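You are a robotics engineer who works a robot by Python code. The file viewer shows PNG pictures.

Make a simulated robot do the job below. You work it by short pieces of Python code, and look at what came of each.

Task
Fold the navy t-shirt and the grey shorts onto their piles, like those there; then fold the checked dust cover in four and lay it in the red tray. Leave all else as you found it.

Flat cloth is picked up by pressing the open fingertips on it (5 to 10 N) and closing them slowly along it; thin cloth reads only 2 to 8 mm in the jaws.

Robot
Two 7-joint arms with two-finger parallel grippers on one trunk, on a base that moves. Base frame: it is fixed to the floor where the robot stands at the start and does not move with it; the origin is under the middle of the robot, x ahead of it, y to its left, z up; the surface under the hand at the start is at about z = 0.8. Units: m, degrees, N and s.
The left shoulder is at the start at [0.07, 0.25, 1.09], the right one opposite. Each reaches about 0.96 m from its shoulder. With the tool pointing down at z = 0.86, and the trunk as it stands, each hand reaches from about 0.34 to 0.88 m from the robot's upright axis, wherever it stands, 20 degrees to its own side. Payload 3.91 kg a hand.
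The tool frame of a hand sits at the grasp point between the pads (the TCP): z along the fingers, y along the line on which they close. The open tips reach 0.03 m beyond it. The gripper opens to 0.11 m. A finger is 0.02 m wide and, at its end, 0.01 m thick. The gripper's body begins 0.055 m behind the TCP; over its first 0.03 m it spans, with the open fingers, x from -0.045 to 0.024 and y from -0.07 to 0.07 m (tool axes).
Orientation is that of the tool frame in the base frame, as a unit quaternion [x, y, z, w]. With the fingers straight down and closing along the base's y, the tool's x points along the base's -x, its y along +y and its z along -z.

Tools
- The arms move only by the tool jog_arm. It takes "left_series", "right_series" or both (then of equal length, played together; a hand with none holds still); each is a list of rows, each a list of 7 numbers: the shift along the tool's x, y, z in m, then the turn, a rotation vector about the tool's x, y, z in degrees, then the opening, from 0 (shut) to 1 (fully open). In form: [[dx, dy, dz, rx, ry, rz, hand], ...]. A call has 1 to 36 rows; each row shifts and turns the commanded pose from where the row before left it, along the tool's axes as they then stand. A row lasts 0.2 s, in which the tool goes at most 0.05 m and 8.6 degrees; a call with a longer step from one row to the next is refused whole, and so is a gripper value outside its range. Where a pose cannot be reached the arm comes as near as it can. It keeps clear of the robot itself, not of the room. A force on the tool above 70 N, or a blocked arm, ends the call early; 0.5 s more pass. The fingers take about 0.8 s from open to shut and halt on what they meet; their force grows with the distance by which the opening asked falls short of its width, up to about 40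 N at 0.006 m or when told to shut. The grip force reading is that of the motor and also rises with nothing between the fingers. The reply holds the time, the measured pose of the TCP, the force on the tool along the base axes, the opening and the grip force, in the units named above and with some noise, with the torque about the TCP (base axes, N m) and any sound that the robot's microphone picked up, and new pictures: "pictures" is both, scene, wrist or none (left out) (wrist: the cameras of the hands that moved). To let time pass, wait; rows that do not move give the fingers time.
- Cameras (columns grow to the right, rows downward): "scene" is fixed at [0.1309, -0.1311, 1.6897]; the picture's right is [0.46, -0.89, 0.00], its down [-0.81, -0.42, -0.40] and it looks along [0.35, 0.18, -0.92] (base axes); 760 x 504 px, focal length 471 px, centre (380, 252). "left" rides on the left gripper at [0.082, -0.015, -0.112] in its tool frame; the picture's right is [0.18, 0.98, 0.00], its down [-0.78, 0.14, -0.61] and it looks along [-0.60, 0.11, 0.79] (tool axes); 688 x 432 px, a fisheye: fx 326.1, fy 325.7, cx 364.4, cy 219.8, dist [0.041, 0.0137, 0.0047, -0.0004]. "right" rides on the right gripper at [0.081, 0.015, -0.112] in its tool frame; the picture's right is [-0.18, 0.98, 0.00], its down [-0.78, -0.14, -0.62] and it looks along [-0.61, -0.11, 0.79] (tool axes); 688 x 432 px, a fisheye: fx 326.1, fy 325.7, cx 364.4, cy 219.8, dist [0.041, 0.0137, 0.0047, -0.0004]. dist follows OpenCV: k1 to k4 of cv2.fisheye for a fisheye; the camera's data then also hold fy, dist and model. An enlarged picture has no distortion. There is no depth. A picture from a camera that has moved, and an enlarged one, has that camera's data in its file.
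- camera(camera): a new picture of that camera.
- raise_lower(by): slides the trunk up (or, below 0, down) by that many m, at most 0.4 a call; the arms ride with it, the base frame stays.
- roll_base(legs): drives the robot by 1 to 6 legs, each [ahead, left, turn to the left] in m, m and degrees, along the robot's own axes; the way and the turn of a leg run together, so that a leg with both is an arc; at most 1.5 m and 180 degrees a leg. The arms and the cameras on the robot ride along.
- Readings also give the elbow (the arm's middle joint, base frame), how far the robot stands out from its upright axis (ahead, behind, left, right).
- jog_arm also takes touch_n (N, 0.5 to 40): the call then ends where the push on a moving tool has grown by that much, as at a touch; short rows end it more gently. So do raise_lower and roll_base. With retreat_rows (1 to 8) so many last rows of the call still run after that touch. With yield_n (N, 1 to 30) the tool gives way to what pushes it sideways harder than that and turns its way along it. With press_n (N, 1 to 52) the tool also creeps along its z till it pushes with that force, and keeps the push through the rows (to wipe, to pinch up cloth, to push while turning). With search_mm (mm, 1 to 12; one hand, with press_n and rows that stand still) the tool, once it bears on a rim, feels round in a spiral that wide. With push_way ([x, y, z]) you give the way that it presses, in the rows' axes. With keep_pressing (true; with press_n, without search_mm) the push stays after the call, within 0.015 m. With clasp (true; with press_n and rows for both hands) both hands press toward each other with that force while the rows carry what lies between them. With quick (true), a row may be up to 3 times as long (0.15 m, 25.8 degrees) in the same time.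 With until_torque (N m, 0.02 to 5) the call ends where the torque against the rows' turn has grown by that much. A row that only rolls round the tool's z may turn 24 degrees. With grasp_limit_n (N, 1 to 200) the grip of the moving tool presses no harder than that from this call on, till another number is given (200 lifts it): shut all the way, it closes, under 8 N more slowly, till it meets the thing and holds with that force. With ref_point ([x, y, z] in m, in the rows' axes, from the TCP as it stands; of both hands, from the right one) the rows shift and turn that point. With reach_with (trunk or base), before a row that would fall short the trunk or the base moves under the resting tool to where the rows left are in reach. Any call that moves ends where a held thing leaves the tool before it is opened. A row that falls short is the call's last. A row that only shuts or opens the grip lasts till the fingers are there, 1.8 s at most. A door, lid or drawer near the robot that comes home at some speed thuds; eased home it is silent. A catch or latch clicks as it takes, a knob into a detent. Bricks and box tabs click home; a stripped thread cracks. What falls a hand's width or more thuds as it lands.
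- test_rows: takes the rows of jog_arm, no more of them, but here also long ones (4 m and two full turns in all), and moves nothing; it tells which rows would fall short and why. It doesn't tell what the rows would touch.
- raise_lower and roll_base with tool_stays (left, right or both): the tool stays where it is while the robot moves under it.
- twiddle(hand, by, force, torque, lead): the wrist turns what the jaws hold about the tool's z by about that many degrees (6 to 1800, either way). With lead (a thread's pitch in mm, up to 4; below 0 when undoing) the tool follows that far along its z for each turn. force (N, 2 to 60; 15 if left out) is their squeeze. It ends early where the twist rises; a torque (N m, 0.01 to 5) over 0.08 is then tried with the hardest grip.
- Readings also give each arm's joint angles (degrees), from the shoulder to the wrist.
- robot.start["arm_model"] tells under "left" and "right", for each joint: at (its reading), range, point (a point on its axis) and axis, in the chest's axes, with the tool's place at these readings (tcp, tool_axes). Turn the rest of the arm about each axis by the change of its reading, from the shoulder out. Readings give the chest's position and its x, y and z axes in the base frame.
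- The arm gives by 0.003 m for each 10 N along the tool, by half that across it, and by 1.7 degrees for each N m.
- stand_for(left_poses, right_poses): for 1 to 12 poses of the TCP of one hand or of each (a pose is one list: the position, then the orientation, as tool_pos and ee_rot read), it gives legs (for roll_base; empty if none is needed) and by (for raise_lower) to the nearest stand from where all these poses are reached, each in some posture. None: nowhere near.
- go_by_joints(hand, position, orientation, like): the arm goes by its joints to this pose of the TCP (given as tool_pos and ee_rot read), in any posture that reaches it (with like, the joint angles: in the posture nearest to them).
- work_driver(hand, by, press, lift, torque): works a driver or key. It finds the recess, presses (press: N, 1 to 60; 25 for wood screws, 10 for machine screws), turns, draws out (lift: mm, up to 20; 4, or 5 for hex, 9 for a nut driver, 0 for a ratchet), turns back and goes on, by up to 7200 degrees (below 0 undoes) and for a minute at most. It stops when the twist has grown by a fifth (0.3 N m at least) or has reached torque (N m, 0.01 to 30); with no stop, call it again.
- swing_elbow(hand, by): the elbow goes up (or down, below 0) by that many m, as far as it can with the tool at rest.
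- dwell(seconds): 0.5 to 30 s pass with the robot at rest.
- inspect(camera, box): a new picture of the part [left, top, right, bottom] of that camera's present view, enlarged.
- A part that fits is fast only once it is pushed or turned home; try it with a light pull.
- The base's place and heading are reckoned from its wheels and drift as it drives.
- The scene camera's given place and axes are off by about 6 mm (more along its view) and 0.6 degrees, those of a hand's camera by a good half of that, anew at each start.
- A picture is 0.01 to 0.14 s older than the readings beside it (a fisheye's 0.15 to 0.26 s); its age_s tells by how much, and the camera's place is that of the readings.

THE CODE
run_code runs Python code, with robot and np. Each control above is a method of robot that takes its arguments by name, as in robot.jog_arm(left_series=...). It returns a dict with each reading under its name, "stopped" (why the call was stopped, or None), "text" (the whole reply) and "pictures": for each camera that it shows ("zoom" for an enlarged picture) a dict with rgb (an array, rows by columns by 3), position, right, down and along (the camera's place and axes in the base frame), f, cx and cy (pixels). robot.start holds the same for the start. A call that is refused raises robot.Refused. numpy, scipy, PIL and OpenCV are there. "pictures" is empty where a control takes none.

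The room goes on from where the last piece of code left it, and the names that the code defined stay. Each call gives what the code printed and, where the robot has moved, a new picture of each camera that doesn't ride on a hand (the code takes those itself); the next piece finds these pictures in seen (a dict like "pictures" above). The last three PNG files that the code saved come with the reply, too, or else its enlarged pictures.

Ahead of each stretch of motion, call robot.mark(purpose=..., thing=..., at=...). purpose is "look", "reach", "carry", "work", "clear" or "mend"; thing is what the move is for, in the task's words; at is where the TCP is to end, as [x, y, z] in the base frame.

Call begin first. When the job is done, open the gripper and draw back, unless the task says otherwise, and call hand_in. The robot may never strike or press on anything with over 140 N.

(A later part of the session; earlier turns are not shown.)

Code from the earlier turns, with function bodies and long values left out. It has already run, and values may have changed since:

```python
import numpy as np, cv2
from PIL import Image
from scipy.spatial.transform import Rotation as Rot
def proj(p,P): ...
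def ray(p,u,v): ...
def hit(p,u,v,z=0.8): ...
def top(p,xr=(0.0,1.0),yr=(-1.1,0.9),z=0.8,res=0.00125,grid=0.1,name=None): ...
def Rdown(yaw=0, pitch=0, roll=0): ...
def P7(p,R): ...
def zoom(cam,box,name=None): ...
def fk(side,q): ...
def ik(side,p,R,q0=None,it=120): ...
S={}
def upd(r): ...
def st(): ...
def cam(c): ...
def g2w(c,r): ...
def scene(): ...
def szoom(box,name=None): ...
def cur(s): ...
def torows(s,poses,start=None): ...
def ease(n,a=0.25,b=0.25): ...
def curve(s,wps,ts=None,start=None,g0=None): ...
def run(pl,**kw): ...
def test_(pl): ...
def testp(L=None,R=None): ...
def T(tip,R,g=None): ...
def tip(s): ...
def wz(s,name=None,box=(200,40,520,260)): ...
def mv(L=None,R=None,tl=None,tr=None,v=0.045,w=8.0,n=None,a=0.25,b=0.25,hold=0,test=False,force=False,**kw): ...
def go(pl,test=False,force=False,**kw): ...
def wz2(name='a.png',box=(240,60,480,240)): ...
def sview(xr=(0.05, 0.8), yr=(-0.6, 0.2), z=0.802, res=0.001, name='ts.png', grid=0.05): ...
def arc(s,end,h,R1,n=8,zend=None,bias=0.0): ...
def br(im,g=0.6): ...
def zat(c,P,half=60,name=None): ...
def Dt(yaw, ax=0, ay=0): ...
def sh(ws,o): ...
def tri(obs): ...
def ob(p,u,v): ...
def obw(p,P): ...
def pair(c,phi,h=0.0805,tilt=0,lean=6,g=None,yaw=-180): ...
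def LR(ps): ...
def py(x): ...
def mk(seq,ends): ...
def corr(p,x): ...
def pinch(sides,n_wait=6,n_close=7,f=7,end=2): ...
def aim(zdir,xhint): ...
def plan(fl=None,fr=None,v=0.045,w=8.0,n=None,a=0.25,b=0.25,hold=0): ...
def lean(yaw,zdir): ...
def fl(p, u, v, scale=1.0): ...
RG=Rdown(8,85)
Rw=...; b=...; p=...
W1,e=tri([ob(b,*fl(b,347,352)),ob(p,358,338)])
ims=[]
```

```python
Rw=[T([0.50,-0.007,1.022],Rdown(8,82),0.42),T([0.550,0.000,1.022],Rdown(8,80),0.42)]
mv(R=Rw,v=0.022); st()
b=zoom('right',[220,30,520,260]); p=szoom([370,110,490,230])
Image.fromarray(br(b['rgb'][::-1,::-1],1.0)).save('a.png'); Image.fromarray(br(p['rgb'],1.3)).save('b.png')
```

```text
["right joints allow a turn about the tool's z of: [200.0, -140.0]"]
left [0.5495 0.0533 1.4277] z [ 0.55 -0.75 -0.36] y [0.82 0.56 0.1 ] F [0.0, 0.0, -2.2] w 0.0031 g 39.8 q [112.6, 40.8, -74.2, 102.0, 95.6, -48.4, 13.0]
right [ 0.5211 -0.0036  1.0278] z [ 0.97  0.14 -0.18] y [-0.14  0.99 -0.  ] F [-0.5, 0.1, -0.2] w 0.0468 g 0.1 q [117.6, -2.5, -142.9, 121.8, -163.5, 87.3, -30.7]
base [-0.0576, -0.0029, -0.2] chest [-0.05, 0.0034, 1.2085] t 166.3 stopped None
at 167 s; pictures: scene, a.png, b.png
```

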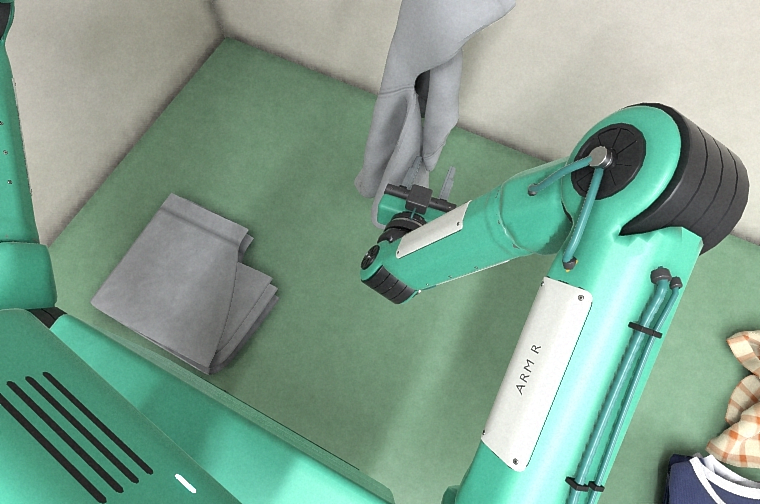

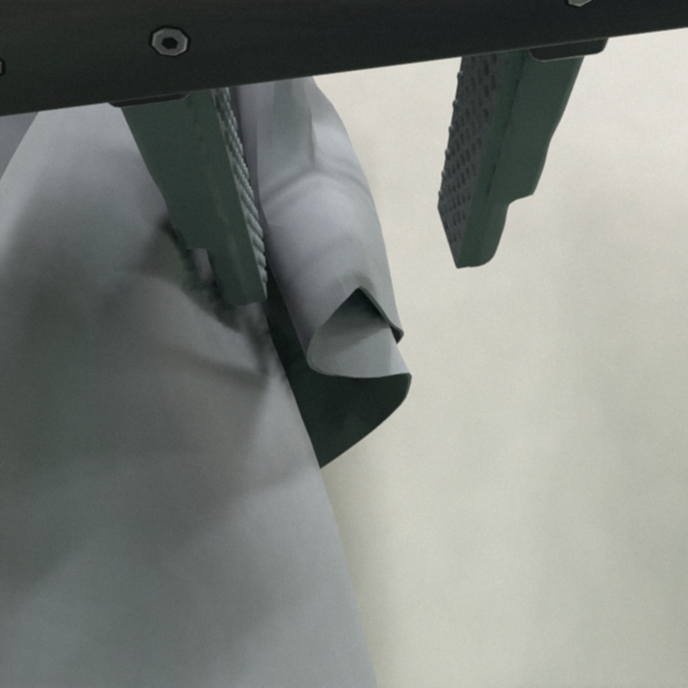

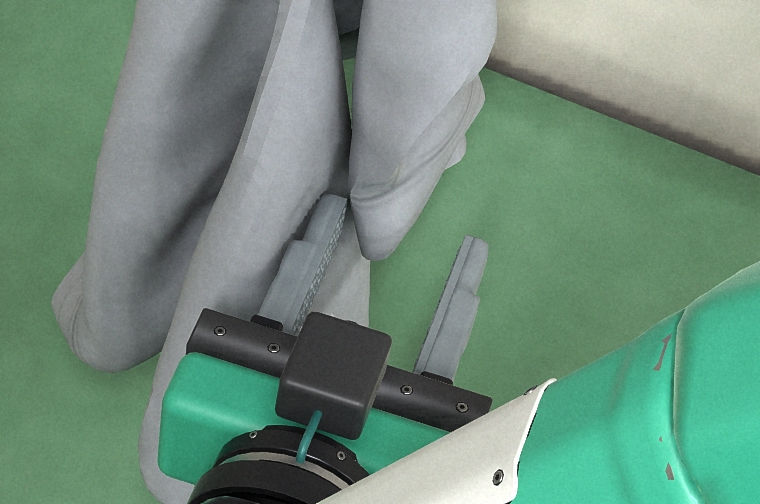

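```python
W1,e=tri([ob(b,*fl(b,358,288)),ob(p,375,260)]); print('W1',W1,e)
print(tri([ob(b,*fl(b,300,180)),ob(p,353,192)]))
print('tip inner',tri([ob(b,*fl(b,266,299)),ob(p,347,198)]), 'tip',tip('right'))
pp_,R_=cur('right'); print('true inner tip top corner',pp_+R_.apply([-0.01,0.0234,0.03]), 'proj',proj(p,pp_+R_.apply([-0.01,0.0234,0.03])),proj(p,pp_+R_.apply([-0.01,-0.0234,0.03])))
print('wrist proj',fl(b,*proj(b,pp_+R_.apply([0.01,0.0234,0.03]))),fl(b,*proj(b,pp_+R_.apply([0.01,-0.0234,0.03]))))
```

```text
W1 [0.54277897 0.00886743 1.01262413] [0.0077, 0.0077]
(array([0.54611163, 0.02109465, 1.04677402]), [0.0095, 0.0095])
tip inner (array([0.56032213, 0.03255837, 1.01938784]), [0.0051, 0.0051]) tip [5.50342885e-01 4.94522531e-04 1.02250014e+00]
true inner tip top corner [0.54883765 0.02393046 1.0323007 ] proj [369.62891341 213.019957  ] [485.71363199 247.24391075]
wrist proj (np.float64(270.29696708927895), np.float64(304.116689176062)) (np.float64(453.6070099458923), np.float64(273.6932706159537))
at 167 s; pictures: none, as the robot has not moved
```

```python
Rn=Rdown(8,80)
rows=torows('right',[T([0.560,0.002,1.022],Rn,0.42),T([0.570,0.005,1.022],Rn,0.36),T([0.573,0.007,1.022],Rn,0.15),T([0.573,0.007,1.022],Rn,0.0),T([0.573,0.007,1.022],Rn,0.0)])
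go({'right_series':rows}); st()
b=zoom('right',[220,30,520,260]); p=szoom([370,110,490,230])
Image.fromarray(br(b['rgb'][::-1,::-1],1.0)).save('a.png'); Image.fromarray(br(p['rgb'],1.3)).save('b.png')
```

```text
["right joints allow a turn about the tool's z of: [200.0, -140.0]"]
left [0.5494 0.0533 1.4278] z [ 0.55 -0.75 -0.36] y [0.82 0.56 0.1 ] F [0.2, 0.0, -2.4] w 0.0031 g 39.9 q [112.5, 40.8, -74.2, 102.1, 95.5, -48.3, 13.0]
right [0.5431 0.0027 1.0266] z [ 0.98  0.14 -0.18] y [-0.14  0.99 -0.  ] F [-0.4, 0.0, 0.1] w 0.0028 g 39.7 q [117.4, -3.1, -143.7, 118.0, -163.7, 84.1, -30.8]
base [-0.0576, -0.0029, -0.2] chest [-0.0498, 0.0033, 1.2096] t 172.2 stopped None
at 173 s; pictures: scene, a.png, b.png
```

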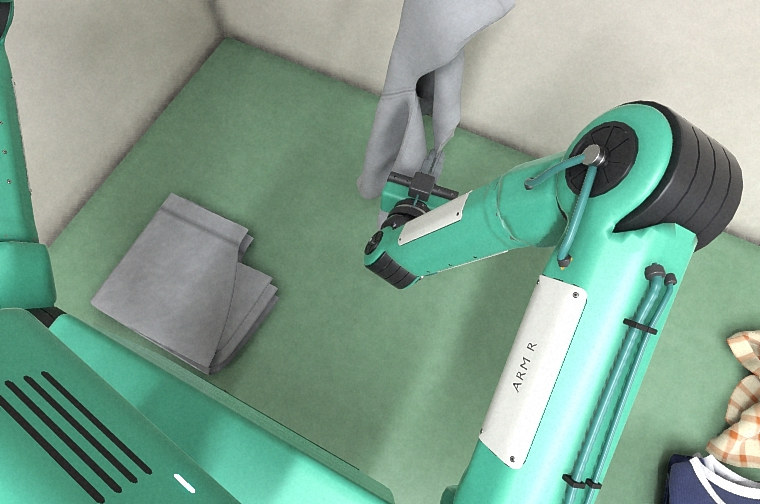

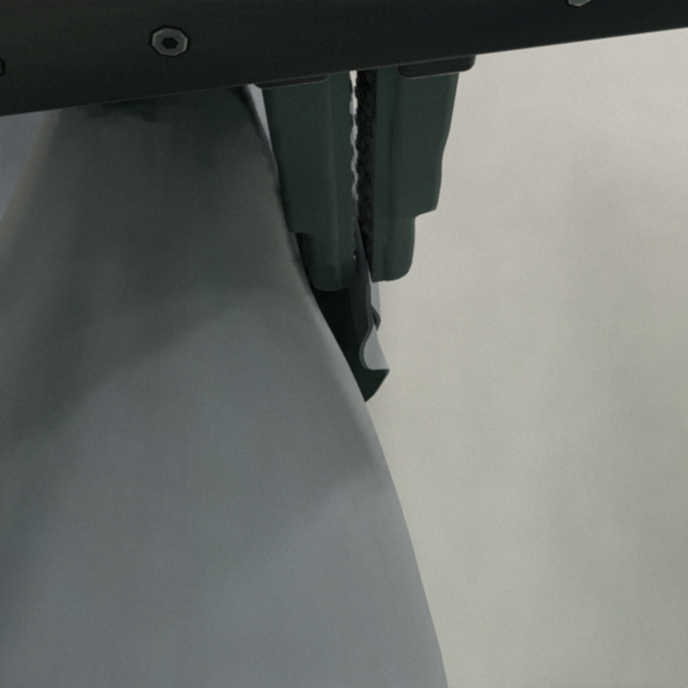

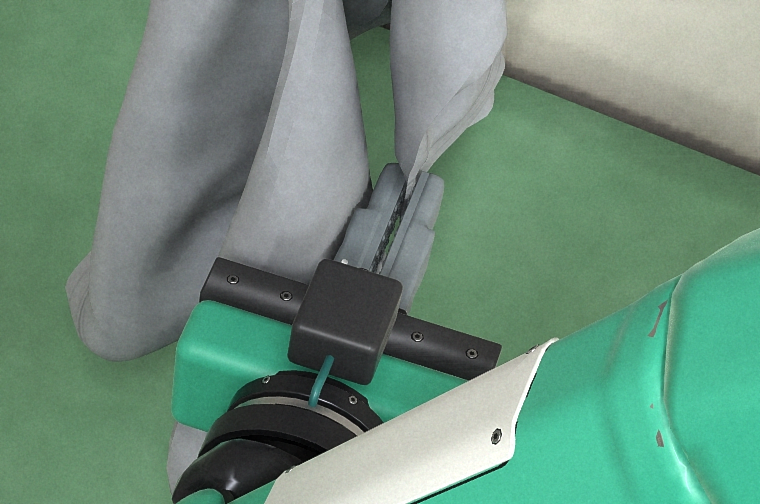

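```python
Rw=[T([0.555,-0.09,1.04],Rdown(0,50)),T([0.53,-0.17,1.13],Rdown(-30,12))]
Lw=[T([0.575,0.09,1.33],cur('left')[1]),T([0.59,0.11,1.16],lean(-70,[0.35,-0.6,-0.7]))]
RH=lean(-90,[0.15,0.72,-0.66])
ok=mv(L=Lw,R=Rw,tl=[.5,1],tr=[.5,1],test=True)
testp(R=Rw+[T([0.53,-0.16,1.28],lean(-65,[0.15,0.4,-0.88])),T([0.53,-0.14,1.42],RH)],L=Lw+[T([0.54,0.17,1.12],lean(-80,[0.25,-0.65,-0.7])),T([0.50,0.2,1.08],lean(-85,[0.15,-0.8,-0.55]))])
```

```text
13 rows: every row is in reach
4 rows: every row is in reach
at 176 s; pictures: scene
```

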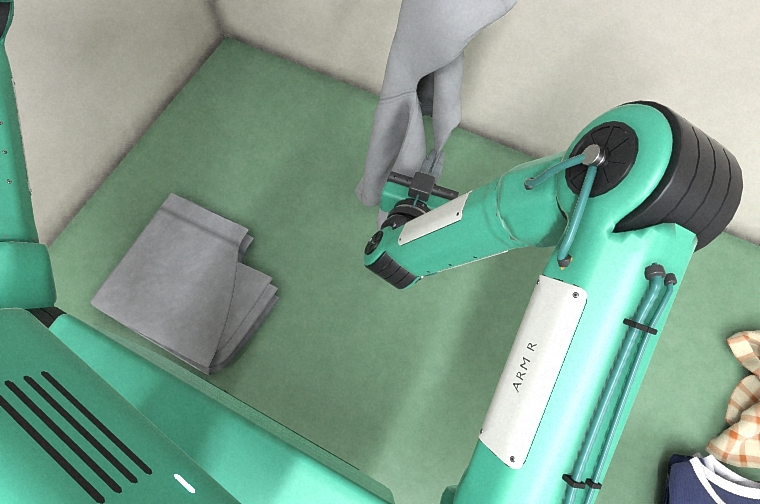

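```python
robot.mark(purpose='work',thing='grey shorts',at=[0.525,-0.36,1.44])
mv(L=Lw,R=Rw,tl=[.5,1],tr=[.5,1]); print(S['left_elbow'])
upd(robot.roll_base(legs=[[0,-0.20,0]])); st()
dy=S['robot x, y, heading'][1]+0.003
pL=tip('left'); RLc=cur('left')[1]
Lw=[T(pL+[0,0.002,0],RLc,0.4),T([0.55,0.18+dy,1.13],lean(-80,[0.25,-0.65,-0.7]),0.5),T([0.51,0.21+dy,1.08],lean(-85,[0.15,-0.8,-0.55]),0.5)]
Rw=[T([0.53,-0.17+dy,1.17],Rdown(-38,10)),T([0.53,-0.16+dy,1.29],lean(-65,[0.15,0.4,-0.88])),T([0.53,-0.14+dy,1.42],RH)]
mv(L=Lw,R=Rw,tl=[.2,.6,1],tr=[.2,.6,1],v=0.035,w=7); st(); print(S['left_elbow'],S['right_elbow'])
a=zoom('left',[100,0,620,300]); Image.fromarray(a['rgb'][::-1,::-1]).save('a.png')
p=szoom([400,0,760,340],'b.png')
```

```text
["left joints allow a turn about the tool's z of: [160.0, -190.0]", "right joints allow a turn about the tool's z of: [270.0, -80.0]"]
[0.293, 0.537, 1.25]
left [ 0.5793 -0.0756  1.1816] z [ 0.35 -0.61 -0.71] y [0.91 0.38 0.12] F [0.1, -0.3, -0.5] w 0.0034 g 39.9 q [97.7, 48.2, -83.6, 104.5, 100.1, -55.8, -13.2]
right [ 0.5238 -0.3703  1.1585] z [ 0.19 -0.1  -0.98] y [0.5  0.87 0.01] F [0.3, 0.2, 0.0] w 0.0031 g 40.6 q [130.4, 33.1, -121.5, 105.6, -71.9, 75.9, -87.6]
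base [-0.0552, -0.2, -0.1] chest [-0.0499, -0.1989, 1.2094] t 181.7 stopped None
["left joints allow a turn about the tool's z of: [120.0, -250.0]", "right joints allow a turn about the tool's z of: [240.0, -140.0]"]
left [0.5059 0.0362 1.0954] z [ 0.15 -0.81 -0.56] y [0.99 0.13 0.08] F [0.0, -0.1, -0.1] w 0.054 g 0.0 q [78.0, 68.3, -76.2, 109.6, 127.0, -52.6, -57.2]
right [ 0.5255 -0.3575  1.4399] z [ 0.15  0.73 -0.67] y [ 0.99 -0.07  0.15] F [0.7, -0.8, -1.5] w 0.0031 g 39.6 q [137.8, 43.6, -106.8, 84.2, -29.5, 70.8, -48.3]
base [-0.0553, -0.1998, -0.1] chest [-0.0506, -0.1975, 1.2095] t 186.6 stopped None
[0.1791, 0.416, 1.1801] [0.222, -0.7099, 1.43]
at 188 s; pictures: scene, a.png, b.png
```

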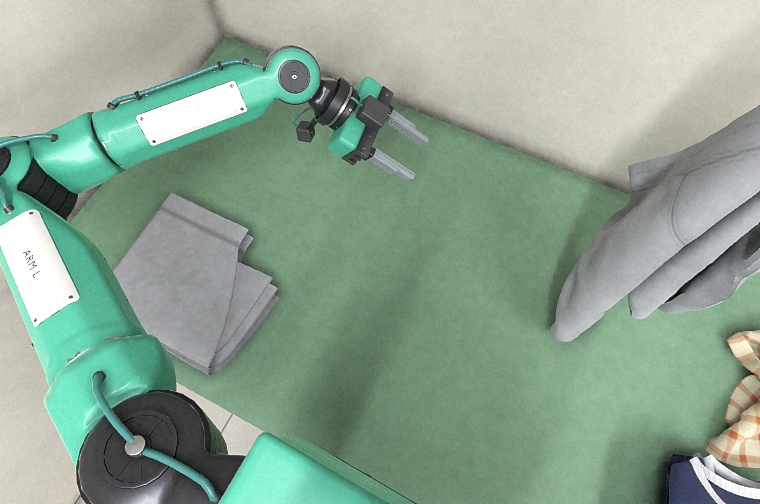

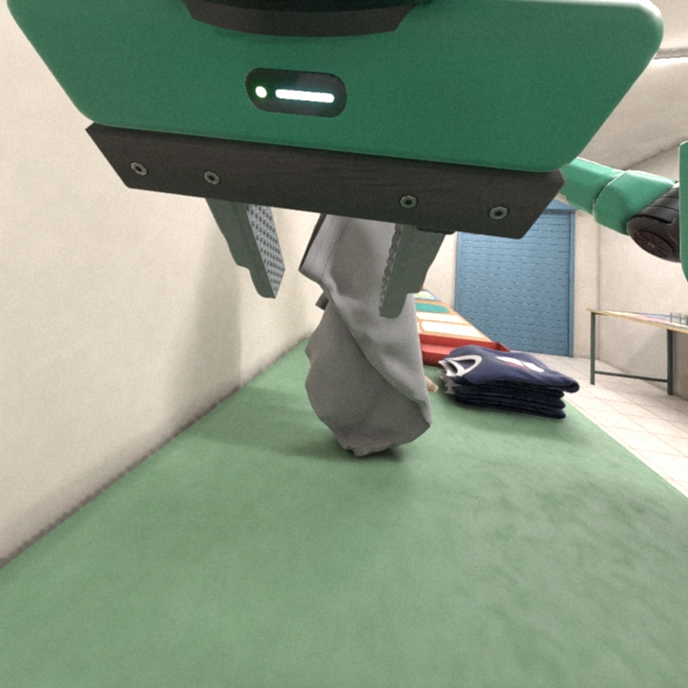

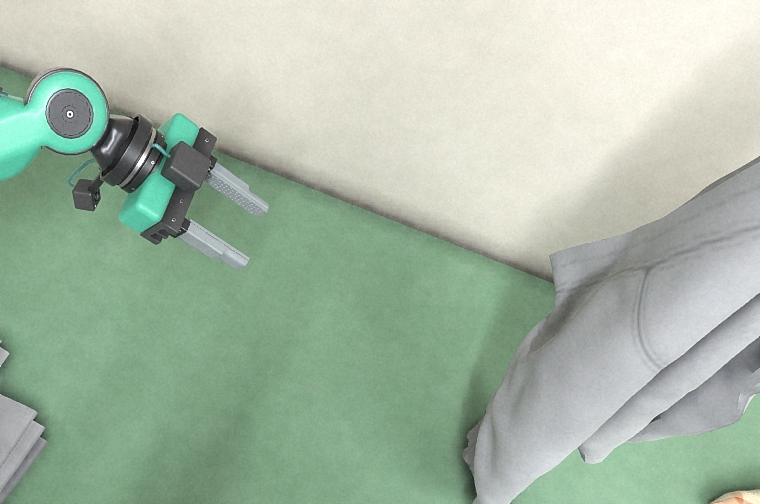

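```python
a=zoom('left',[330,130,430,230]); p=szoom([600,120,720,220])
Image.fromarray(br(a['rgb'][::-1,::-1],1.0)).save('a.png'); Image.fromarray(br(p['rgb'],1.4)).save('b.png')
```

```text
at 191 s; pictures: a.png, b.png
```

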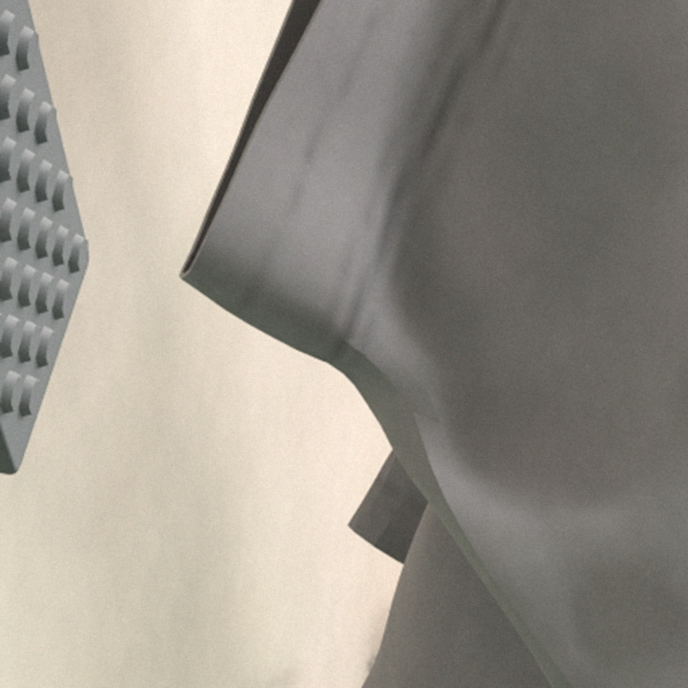

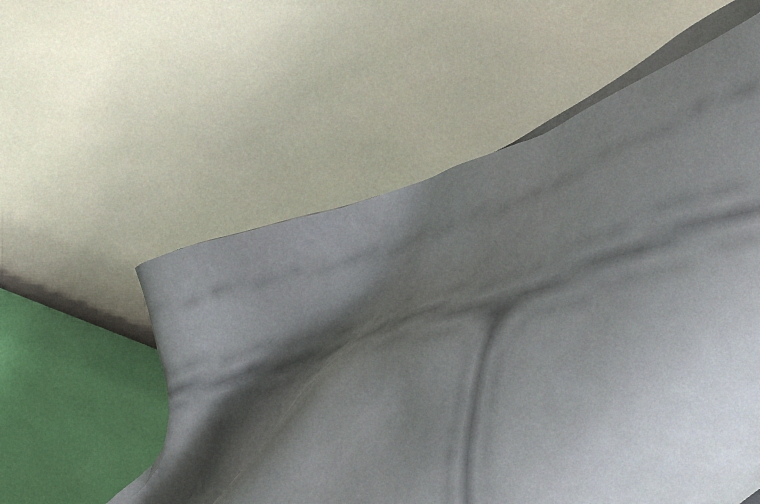

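```python
W2,e=tri([ob(a,*fl(a,181,275)),ob(p,135,267)]); print('W2',W2,e)
B2,e=tri([ob(a,*fl(a,335,363)),ob(p,168,395)]); print('band seam',B2,e)
# edge direction: intersect the two planes of the band's edge
n1=np.cross(ray(a,*fl(a,181,275)),ray(a,*fl(a,300,30))); n2=np.cross(ray(p,135,267),ray(p,350,203)); ed=np.cross(n1,n2); ed/=np.linalg.norm(ed); ed*=np.sign(ed[2]); print('edge dir',ed)
sd=(B2-W2)/np.linalg.norm(B2-W2); print('side dir',sd,np.linalg.norm(B2-W2),'normal',np.cross(ed,sd),ed@sd)
print(np.linalg.norm(W2-tip('right')))
```

```text
W2 [ 0.62689019 -0.24003408  1.07422945] [0.0024, 0.0024]
band seam [ 0.6012424  -0.26533473  1.05748887] [0.0027, 0.0027]
edge dir [-0.30117927 -0.25322476  0.91933034]
side dir [-0.64561233 -0.63687393 -0.42139805] 0.03972629478845869 normal [ 0.69220594 -0.72044736  0.02832819] -0.0316867166551677
0.37142400869035586
at 191 s; pictures: none, as the robot has not moved
```

```python
zd=np.array([-0.33,-0.84,-0.43]); zd/=np.linalg.norm(zd)
nrm=np.array([0.69,-0.72,0.03]); yv=nrm-zd*(nrm@zd); yv/=np.linalg.norm(yv)
yv=np.cross([0,0,1],zd); yv/=np.linalg.norm(yv)
RGl=aim(zd,np.cross(yv,zd)); print(RGl.as_matrix().T.round(2))
G=W2+0.016*ed+0.033*sd
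Lw=[T([0.60,-0.08,1.11],lean(-100,[-0.1,-0.85,-0.5]),0.5),T(G-0.06*zd,RGl,0.5)]
if mv(L=Lw,test=True):
    robot.mark(purpose='reach',thing='grey shorts',at=[float(x) for x in G-0.03*zd])
    mv(L=Lw,b=0.35); st()
    a=zoom('left',[250,60,480,260]); p=szoom([570,110,700,220])
    Image.fromarray(br(a['rgb'][::-1,::-1],1.0)).save('a.png'); Image.fromarray(br(p['rgb'],1.2)).save('b.png')
```

```text
[[ 0.16  0.4  -0.9 ]
 [ 0.93 -0.37  0.  ]
 [-0.33 -0.84 -0.43]]
8 rows: every row is in reach
["left joints allow a turn about the tool's z of: [100.0, -260.0]"]
left [ 0.6309 -0.1888  1.115 ] z [-0.33 -0.84 -0.42] y [ 0.93 -0.36  0.  ] F [0.1, -0.1, 0.0] w 0.054 g 0.0 q [81.3, 22.6, -74.6, 63.1, 139.7, -77.4, -76.4]
right [ 0.5254 -0.3589  1.4398] z [ 0.15  0.73 -0.67] y [ 0.99 -0.07  0.15] F [0.6, -0.9, -1.5] w 0.0031 g 39.2 q [138.0, 43.7, -106.8, 84.4, -29.6, 70.8, -48.2]
base [-0.0552, -0.1998, -0.1] chest [-0.0495, -0.1987, 1.2095] t 196.6 stopped None
at 197 s; pictures: scene, a.png, b.png
```

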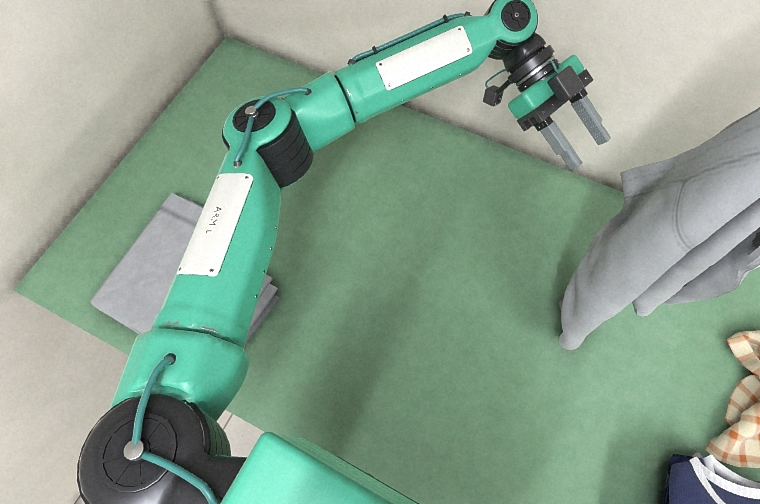

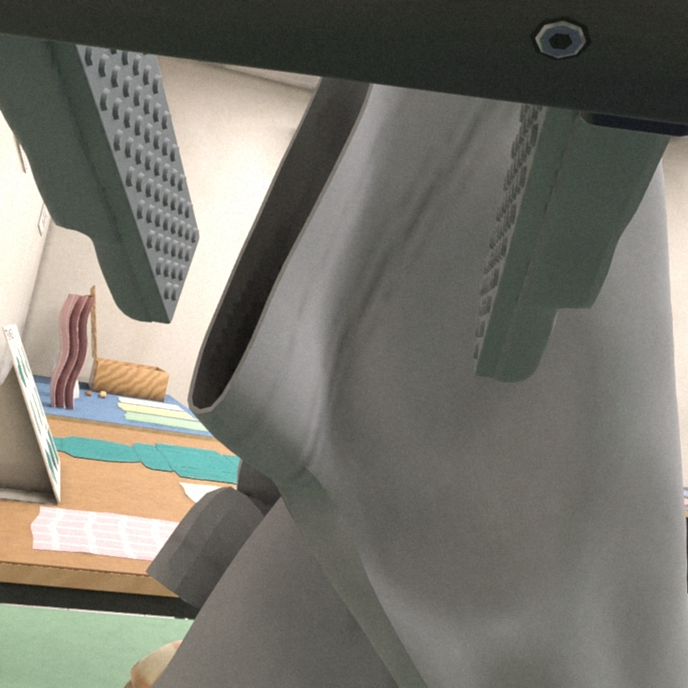

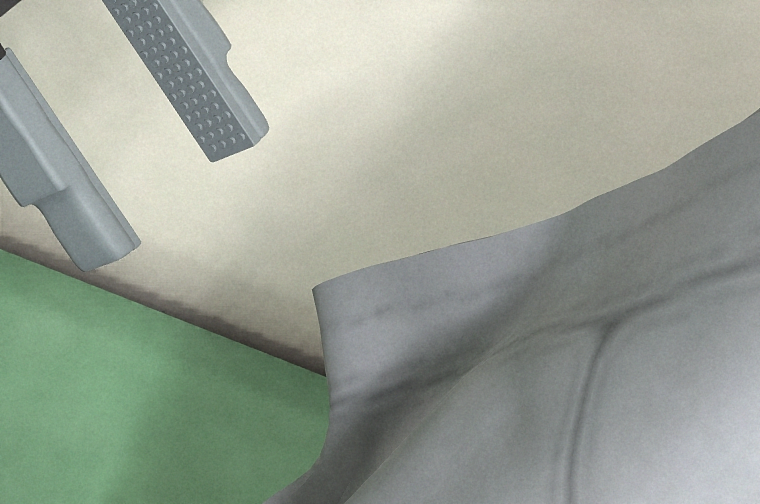

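```python
W2,e=tri([ob(a,*fl(a,203,412)),ob(p,313,290)]); print('W2',W2,e)
G=W2+0.016*ed+0.033*sd+0.006*yv
t0=tip('left')
rows=torows('left',[T(G-0.05*zd+0.002*yv,RGl,0.5),T(G-0.03*zd+0.003*yv,RGl,0.5),T(G-0.01*zd+0.001*yv,RGl,0.5),T(G,RGl,0.45),T(G,RGl,0.2),T(G,RGl,0.0),T(G,RGl,0.0)])
go({'left_series':rows}); st()
a=zoom('left',[250,60,480,260]); p=szoom([570,110,700,220])
Image.fromarray(br(a['rgb'][::-1,::-1],1.0)).save('a.png'); Image.fromarray(br(p['rgb'],1.2)).save('b.png')
```

```text
W2 [ 0.63627904 -0.25208925  1.07238326] [0.0006, 0.0006]
["left joints allow a turn about the tool's z of: [100.0, -260.0]"]
left [ 0.6253 -0.2537  1.0855] z [-0.33 -0.84 -0.43] y [ 0.93 -0.37 -0.01] F [0.2, 0.3, 0.0] w 0.0034 g 5.6 q [80.1, 16.1, -76.4, 60.7, 137.7, -73.1, -75.9]
right [ 0.5254 -0.359   1.4398] z [ 0.15  0.73 -0.67] y [ 0.99 -0.07  0.15] F [0.7, -0.9, -1.6] w 0.0031 g 39.7 q [138.0, 43.6, -106.7, 84.3, -29.5, 70.9, -48.2]
base [-0.0552, -0.1998, -0.1] chest [-0.0494, -0.1991, 1.2083] t 203.5 stopped None
at 204 s; pictures: scene, a.png, b.png
```

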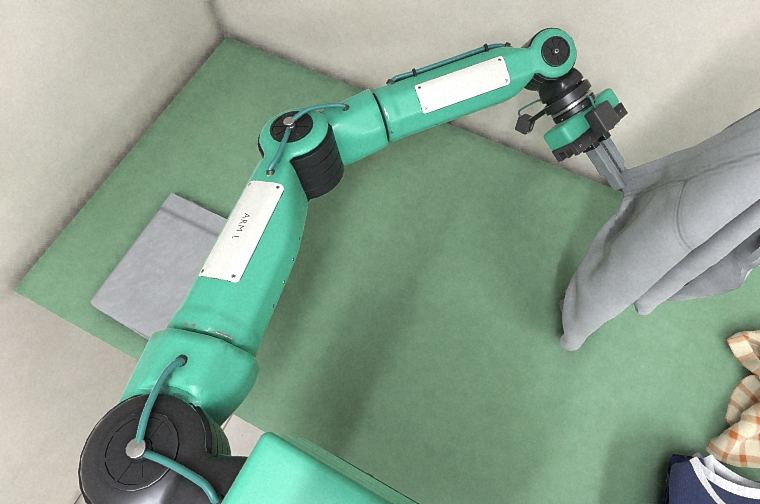

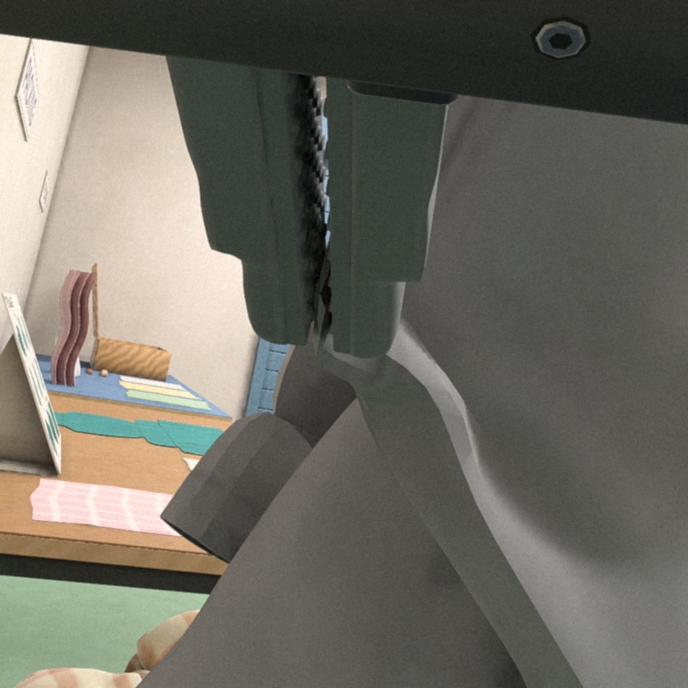

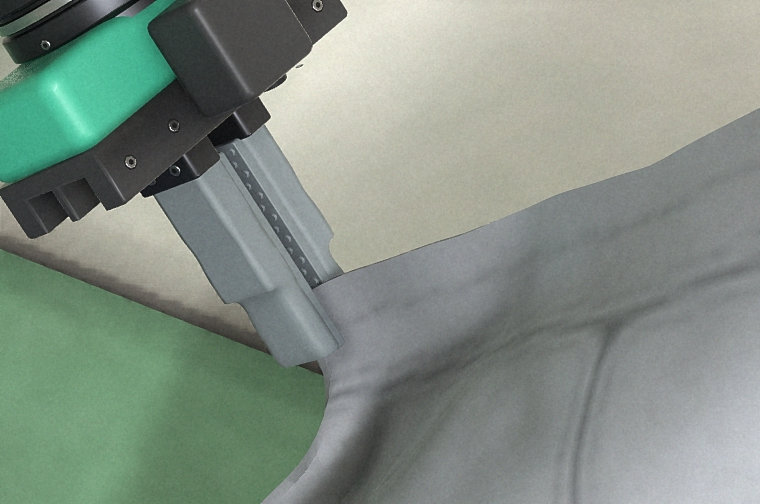

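```python
go({'left_series':[[0,0,0,0,0,0,0.0]]*2}); st()
a=zoom('left',[320,110,410,190]); Image.fromarray(br(a['rgb'][::-1,::-1],0.6)).save('a.png')
```

```text
["left joints allow a turn about the tool's z of: [100.0, -260.0]"]
left [ 0.6253 -0.2537  1.0855] z [-0.33 -0.84 -0.43] y [ 0.93 -0.37 -0.01] F [0.3, 0.3, 0.0] w 0.0034 g 5.1 q [80.1, 16.1, -76.4, 60.7, 137.7, -73.1, -75.9]
right [ 0.5254 -0.359   1.4398] z [ 0.15  0.73 -0.67] y [ 0.99 -0.07  0.15] F [0.6, -0.9, -1.4] w 0.0031 g 39.6 q [138.0, 43.6, -106.7, 84.3, -29.5, 70.9, -48.2]
base [-0.0552, -0.1998, -0.1] chest [-0.0494, -0.1991, 1.2083] t 204.0 stopped None
at 204 s; pictures: scene, a.png
```

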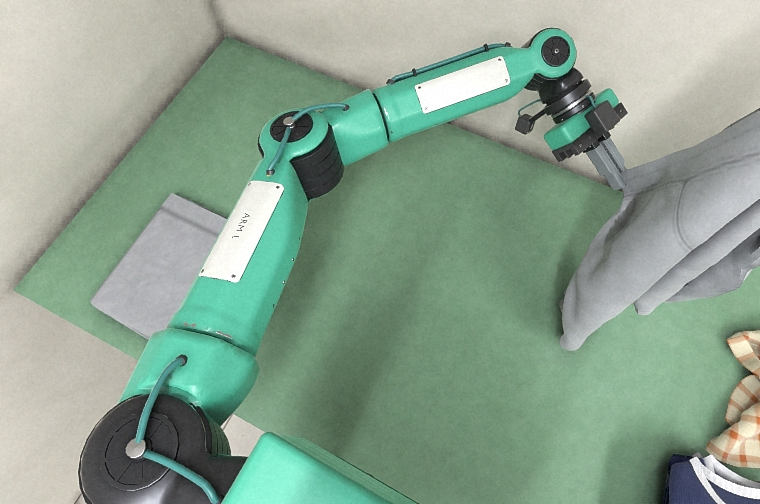

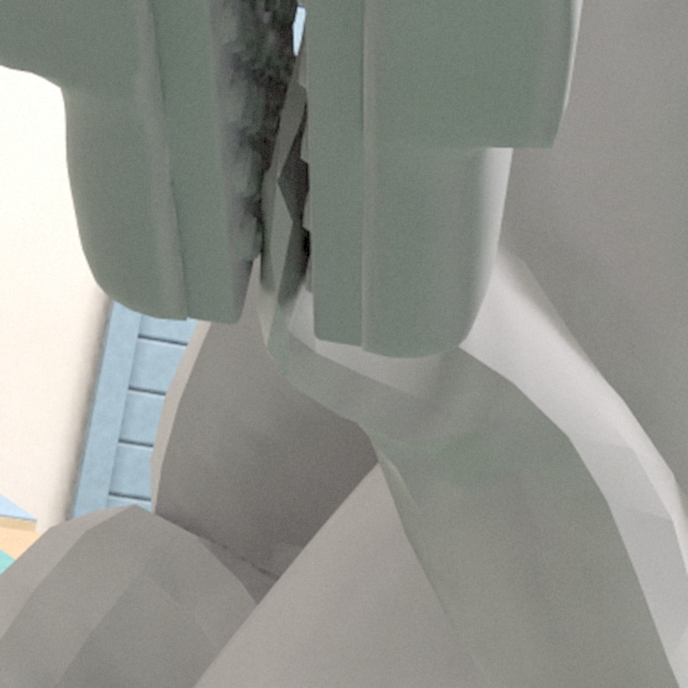

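```python
robot.mark(purpose='mend',thing='grey shorts',at=[0.615,-0.262,1.095])
G2=tip('left')+0.012*ed+0.006*sd+0.004*zd
t0=tip('left')
rows=torows('left',[T(t0,RGl,0.25),T((t0+G2)/2,RGl,0.3),T(G2,RGl,0.3),T(G2,RGl,0.15),T(G2,RGl,0.0),T(G2,RGl,0.0)])
go({'left_series':rows}); st()
a=zoom('left',[250,60,480,260]); p=szoom([570,110,700,220])
Image.fromarray(br(a['rgb'][::-1,::-1],1.0)).save('a.png'); Image.fromarray(br(p['rgb'],1.2)).save('b.png')
```

```text
["left joints allow a turn about the tool's z of: [100.0, -260.0]"]
left [ 0.6168 -0.2643  1.0927] z [-0.32 -0.84 -0.43] y [ 0.93 -0.36  0.01] F [0.3, 0.2, 0.0] w 0.0031 g 35.5 q [80.0, 16.3, -75.9, 63.3, 137.0, -70.9, -74.4]
right [ 0.5254 -0.359   1.4398] z [ 0.15  0.73 -0.67] y [ 0.99 -0.07  0.15] F [0.6, -0.8, -1.2] w 0.0031 g 39.7 q [138.0, 43.6, -106.7, 84.3, -29.5, 70.9, -48.2]
base [-0.0552, -0.1998, -0.1] chest [-0.0494, -0.1991, 1.2083] t 206.1 stopped None
at 207 s; pictures: scene, a.png, b.png
```

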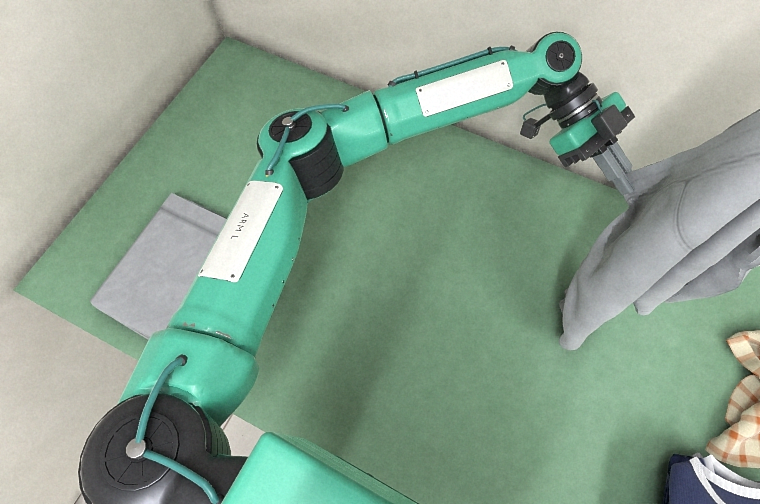

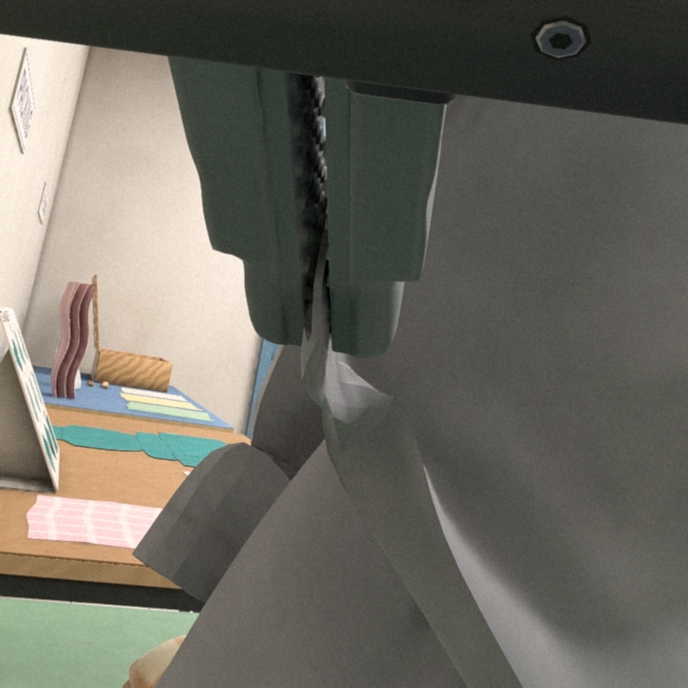

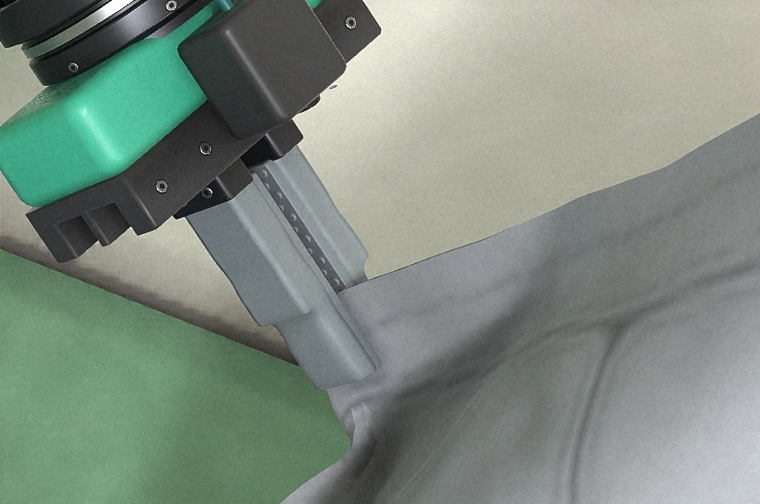

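```python
RLh=lean(-90,[0,-0.5,-0.87]); RRh=lean(-90,[0,0.87,-0.5])
Lw=[T([0.585,-0.17,1.115],lean(-100,[-0.2,-0.75,-0.62])),T([0.54,-0.07,1.22],lean(-95,[-0.1,-0.6,-0.8])),T([0.50,-0.03,1.35],RLh)]
Rw=[T([0.525,-0.35,1.395],cur('right')[1]),T([0.51,-0.37,1.365],lean(-90,[0.07,0.8,-0.58])),T([0.50,-0.375,1.35],RRh)]
fL=curve('left',Lw,[.33,.66,1]); fR=curve('right',Rw,[.33,.66,1])
def tipof(f,t): p,R,g=f(t); return p+R.apply([0,0,0.03])
print([round(float(np.linalg.norm(tipof(fL,t)-tipof(fR,t))),3) for t in np.linspace(0,1,11)])
if mv(L=Lw,R=Rw,tl=[.33,.66,1],tr=[.33,.66,1],v=0.035,test=True):
    robot.mark(purpose='work',thing='grey shorts',at=[float(x) for x in Lw[-1][0]])
    mv(L=Lw,R=Rw,tl=[.33,.66,1],tr=[.33,.66,1],v=0.035); st()
    a,b=wz2(box=(100,0,620,300)); p=szoom([380,0,760,400],'b.png')
```

```text
[0.352, 0.348, 0.343, 0.339, 0.336, 0.334, 0.334, 0.334, 0.337, 0.342, 0.345]
16 rows: every row is in reach
["left joints allow a turn about the tool's z of: [150.0, -230.0]", "right joints allow a turn about the tool's z of: [250.0, -130.0]"]
left [ 0.4984 -0.0159  1.3759] z [ 0.   -0.5  -0.87] y [ 1. -0.  0.] F [0.0, -6.5, -2.5] w 0.0031 g 35.8 q [118.6, 44.3, -80.5, 87.9, 129.9, -94.6, -33.7]
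right [ 0.4998 -0.3981  1.3654] z [-0.    0.87 -0.49] y [ 1.  0. -0.] F [0.7, 5.6, 0.5] w 0.0031 g 40.3 q [128.3, 55.9, -104.9, 94.1, -19.7, 67.2, -55.2]
base [-0.0553, -0.1998, -0.1] chest [-0.0504, -0.1986, 1.2094] t 211.3 stopped None
at 213 s; pictures: scene, a.png, b.png
```

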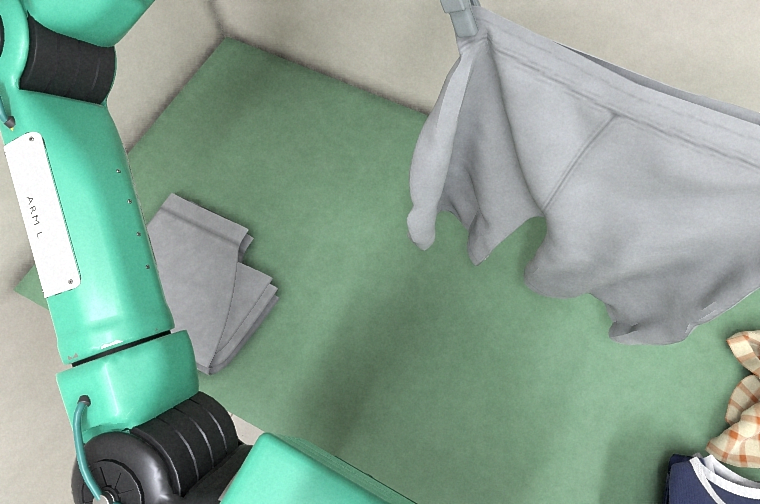

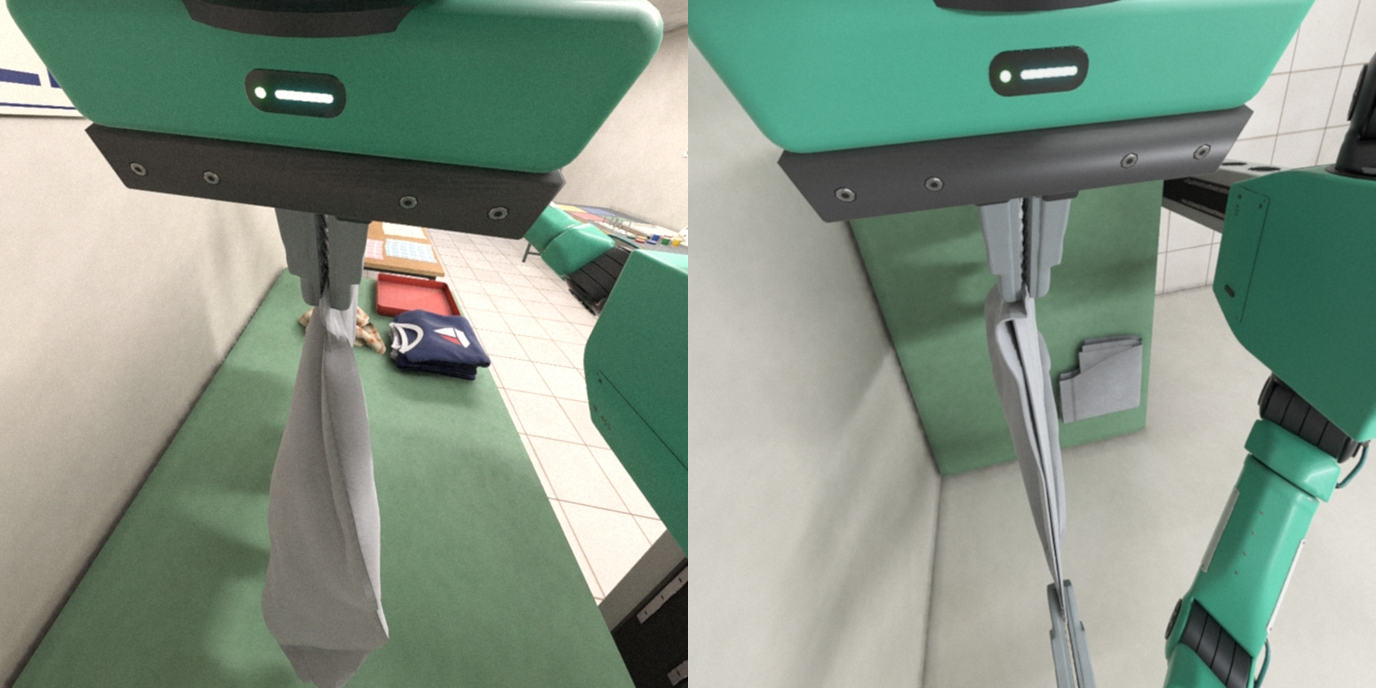

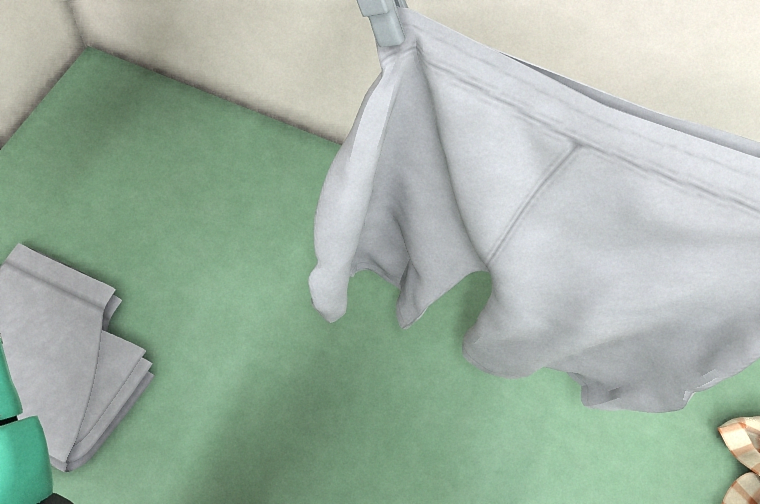

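```python
def wp(x,z,yc=-0.2025,h=0.169,roll=0,lL=28,lR=58,g=None):
    Y=Rot.from_euler('y',roll,degrees=True)
    return (T([x,yc+h,z],Y*lean(-90,[0,-np.sin(np.radians(lL)),-np.cos(np.radians(lL))]),g),T([x,yc-h,z],Y*lean(-90,[0,np.sin(np.radians(lR)),-np.cos(np.radians(lR))]),g))
bx=S['robot x, y, heading'][0]
seq=[wp(bx+0.38,1.32),wp(bx+0.39,1.27),wp(bx+0.43,1.19,roll=5),wp(bx+0.6,1.03,roll=15,lL=20,lR=52),wp(bx+0.75,0.83,roll=25,lL=12,lR=45)]
print(seq[-1][1][1].apply([0,0,1]))
testp(**LR(seq))
seq[-1]=wp(bx+0.72,0.83,roll=25,lL=12,lR=45); testp(**LR(seq))
seq[-1]=wp(bx+0.69,0.83,roll=30,lL=12,lR=45); testp(**LR(seq))
```

```text
[-0.29883624  0.70710678 -0.64085638]
5 rows: left hand would fall short: row 5 (row 5: joint 4 at its end (1 is at the shoulder); short by 0.023 m and 1.0 degrees; the last pose is in reach with the trunk moved by -0.15 m; with reach_with the robot looks for a place from which the rows are in reach)
right hand would fall short: row 5 (row 5: joint 4 at its end (1 is at the shoulder); short by 0.017 m and 1.0 degrees; the last pose is in reach with the trunk moved by -0.1 m; with reach_with the robot looks for a place from which the rows are in reach)
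5 rows: every row is in reach
5 rows: every row is in reach
at 217 s; pictures: scene
```

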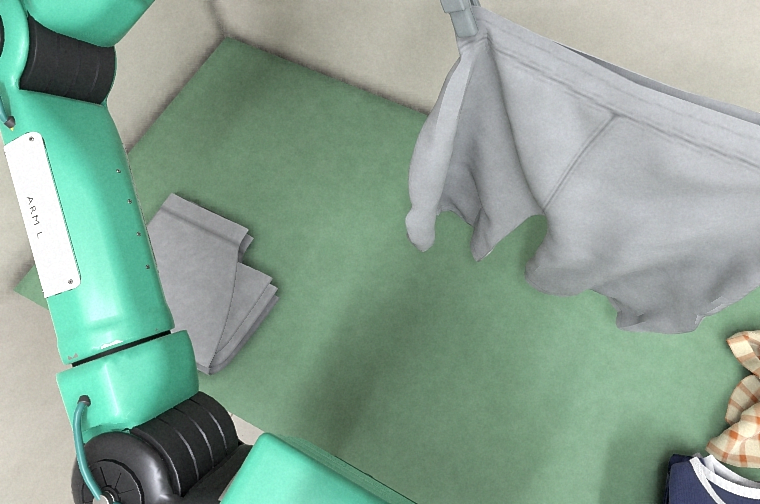

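```python
robot.mark(purpose='work',thing='grey shorts',at=[0.65,-0.03,0.855])
mv(**LR([wp(bx+0.41,1.33)]),v=0.03)
upd(robot.roll_base(legs=[[-0.33,0,0]])); bx,by,_=S['robot x, y, heading']; st()
yc=(tip('left')[1]+tip('right')[1])/2
mv(**LR([wp(bx+0.41,1.2,yc),wp(bx+0.44,1.12,yc,roll=8,lL=24,lR=55)]),v=0.04); st()
a,b=wz2(box=(100,0,620,300))
```

```text
["left joints allow a turn about the tool's z of: [170.0, -220.0]", "right joints allow a turn about the tool's z of: [190.0, -140.0]"]
left [ 0.0144 -0.0166  1.3582] z [ 0.   -0.47 -0.88] y [1. 0. 0.] F [-0.6, -4.1, -1.7] w 0.0031 g 35.3 q [122.8, 54.8, -77.1, 112.2, 135.8, -90.6, -18.9]
right [ 0.0146 -0.3958  1.3469] z [ 0.    0.85 -0.53] y [ 1. -0.  0.] F [-0.3, 3.1, 0.5] w 0.0031 g 39.6 q [137.7, 70.2, -104.6, 118.6, -24.4, 62.9, -41.7]
base [-0.39, -0.1938, -0.1] chest [-0.3937, -0.1968, 1.209] t 221.4 stopped None
["left joints allow a turn about the tool's z of: [150.0, -220.0]", "right joints allow a turn about the tool's z of: [240.0, -120.0]"]
left [ 0.0561 -0.0202  1.1462] z [-0.13 -0.41 -0.9 ] y [ 0.99 -0.   -0.14] F [-0.3, -1.9, -1.5] w 0.0031 g 35.7 q [104.4, 57.5, -88.7, 121.3, 120.8, -78.8, -24.3]
right [ 0.056  -0.3945  1.136 ] z [-0.08  0.82 -0.57] y [ 0.99 -0.   -0.15] F [0.4, 1.2, 0.4] w 0.0031 g 39.6 q [118.9, 70.7, -117.1, 122.8, -33.2, 51.9, -55.8]
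base [-0.393, -0.1951, -0.3] chest [-0.3882, -0.1969, 1.2083] t 224.0 stopped None
at 225 s; pictures: scene, a.png
```

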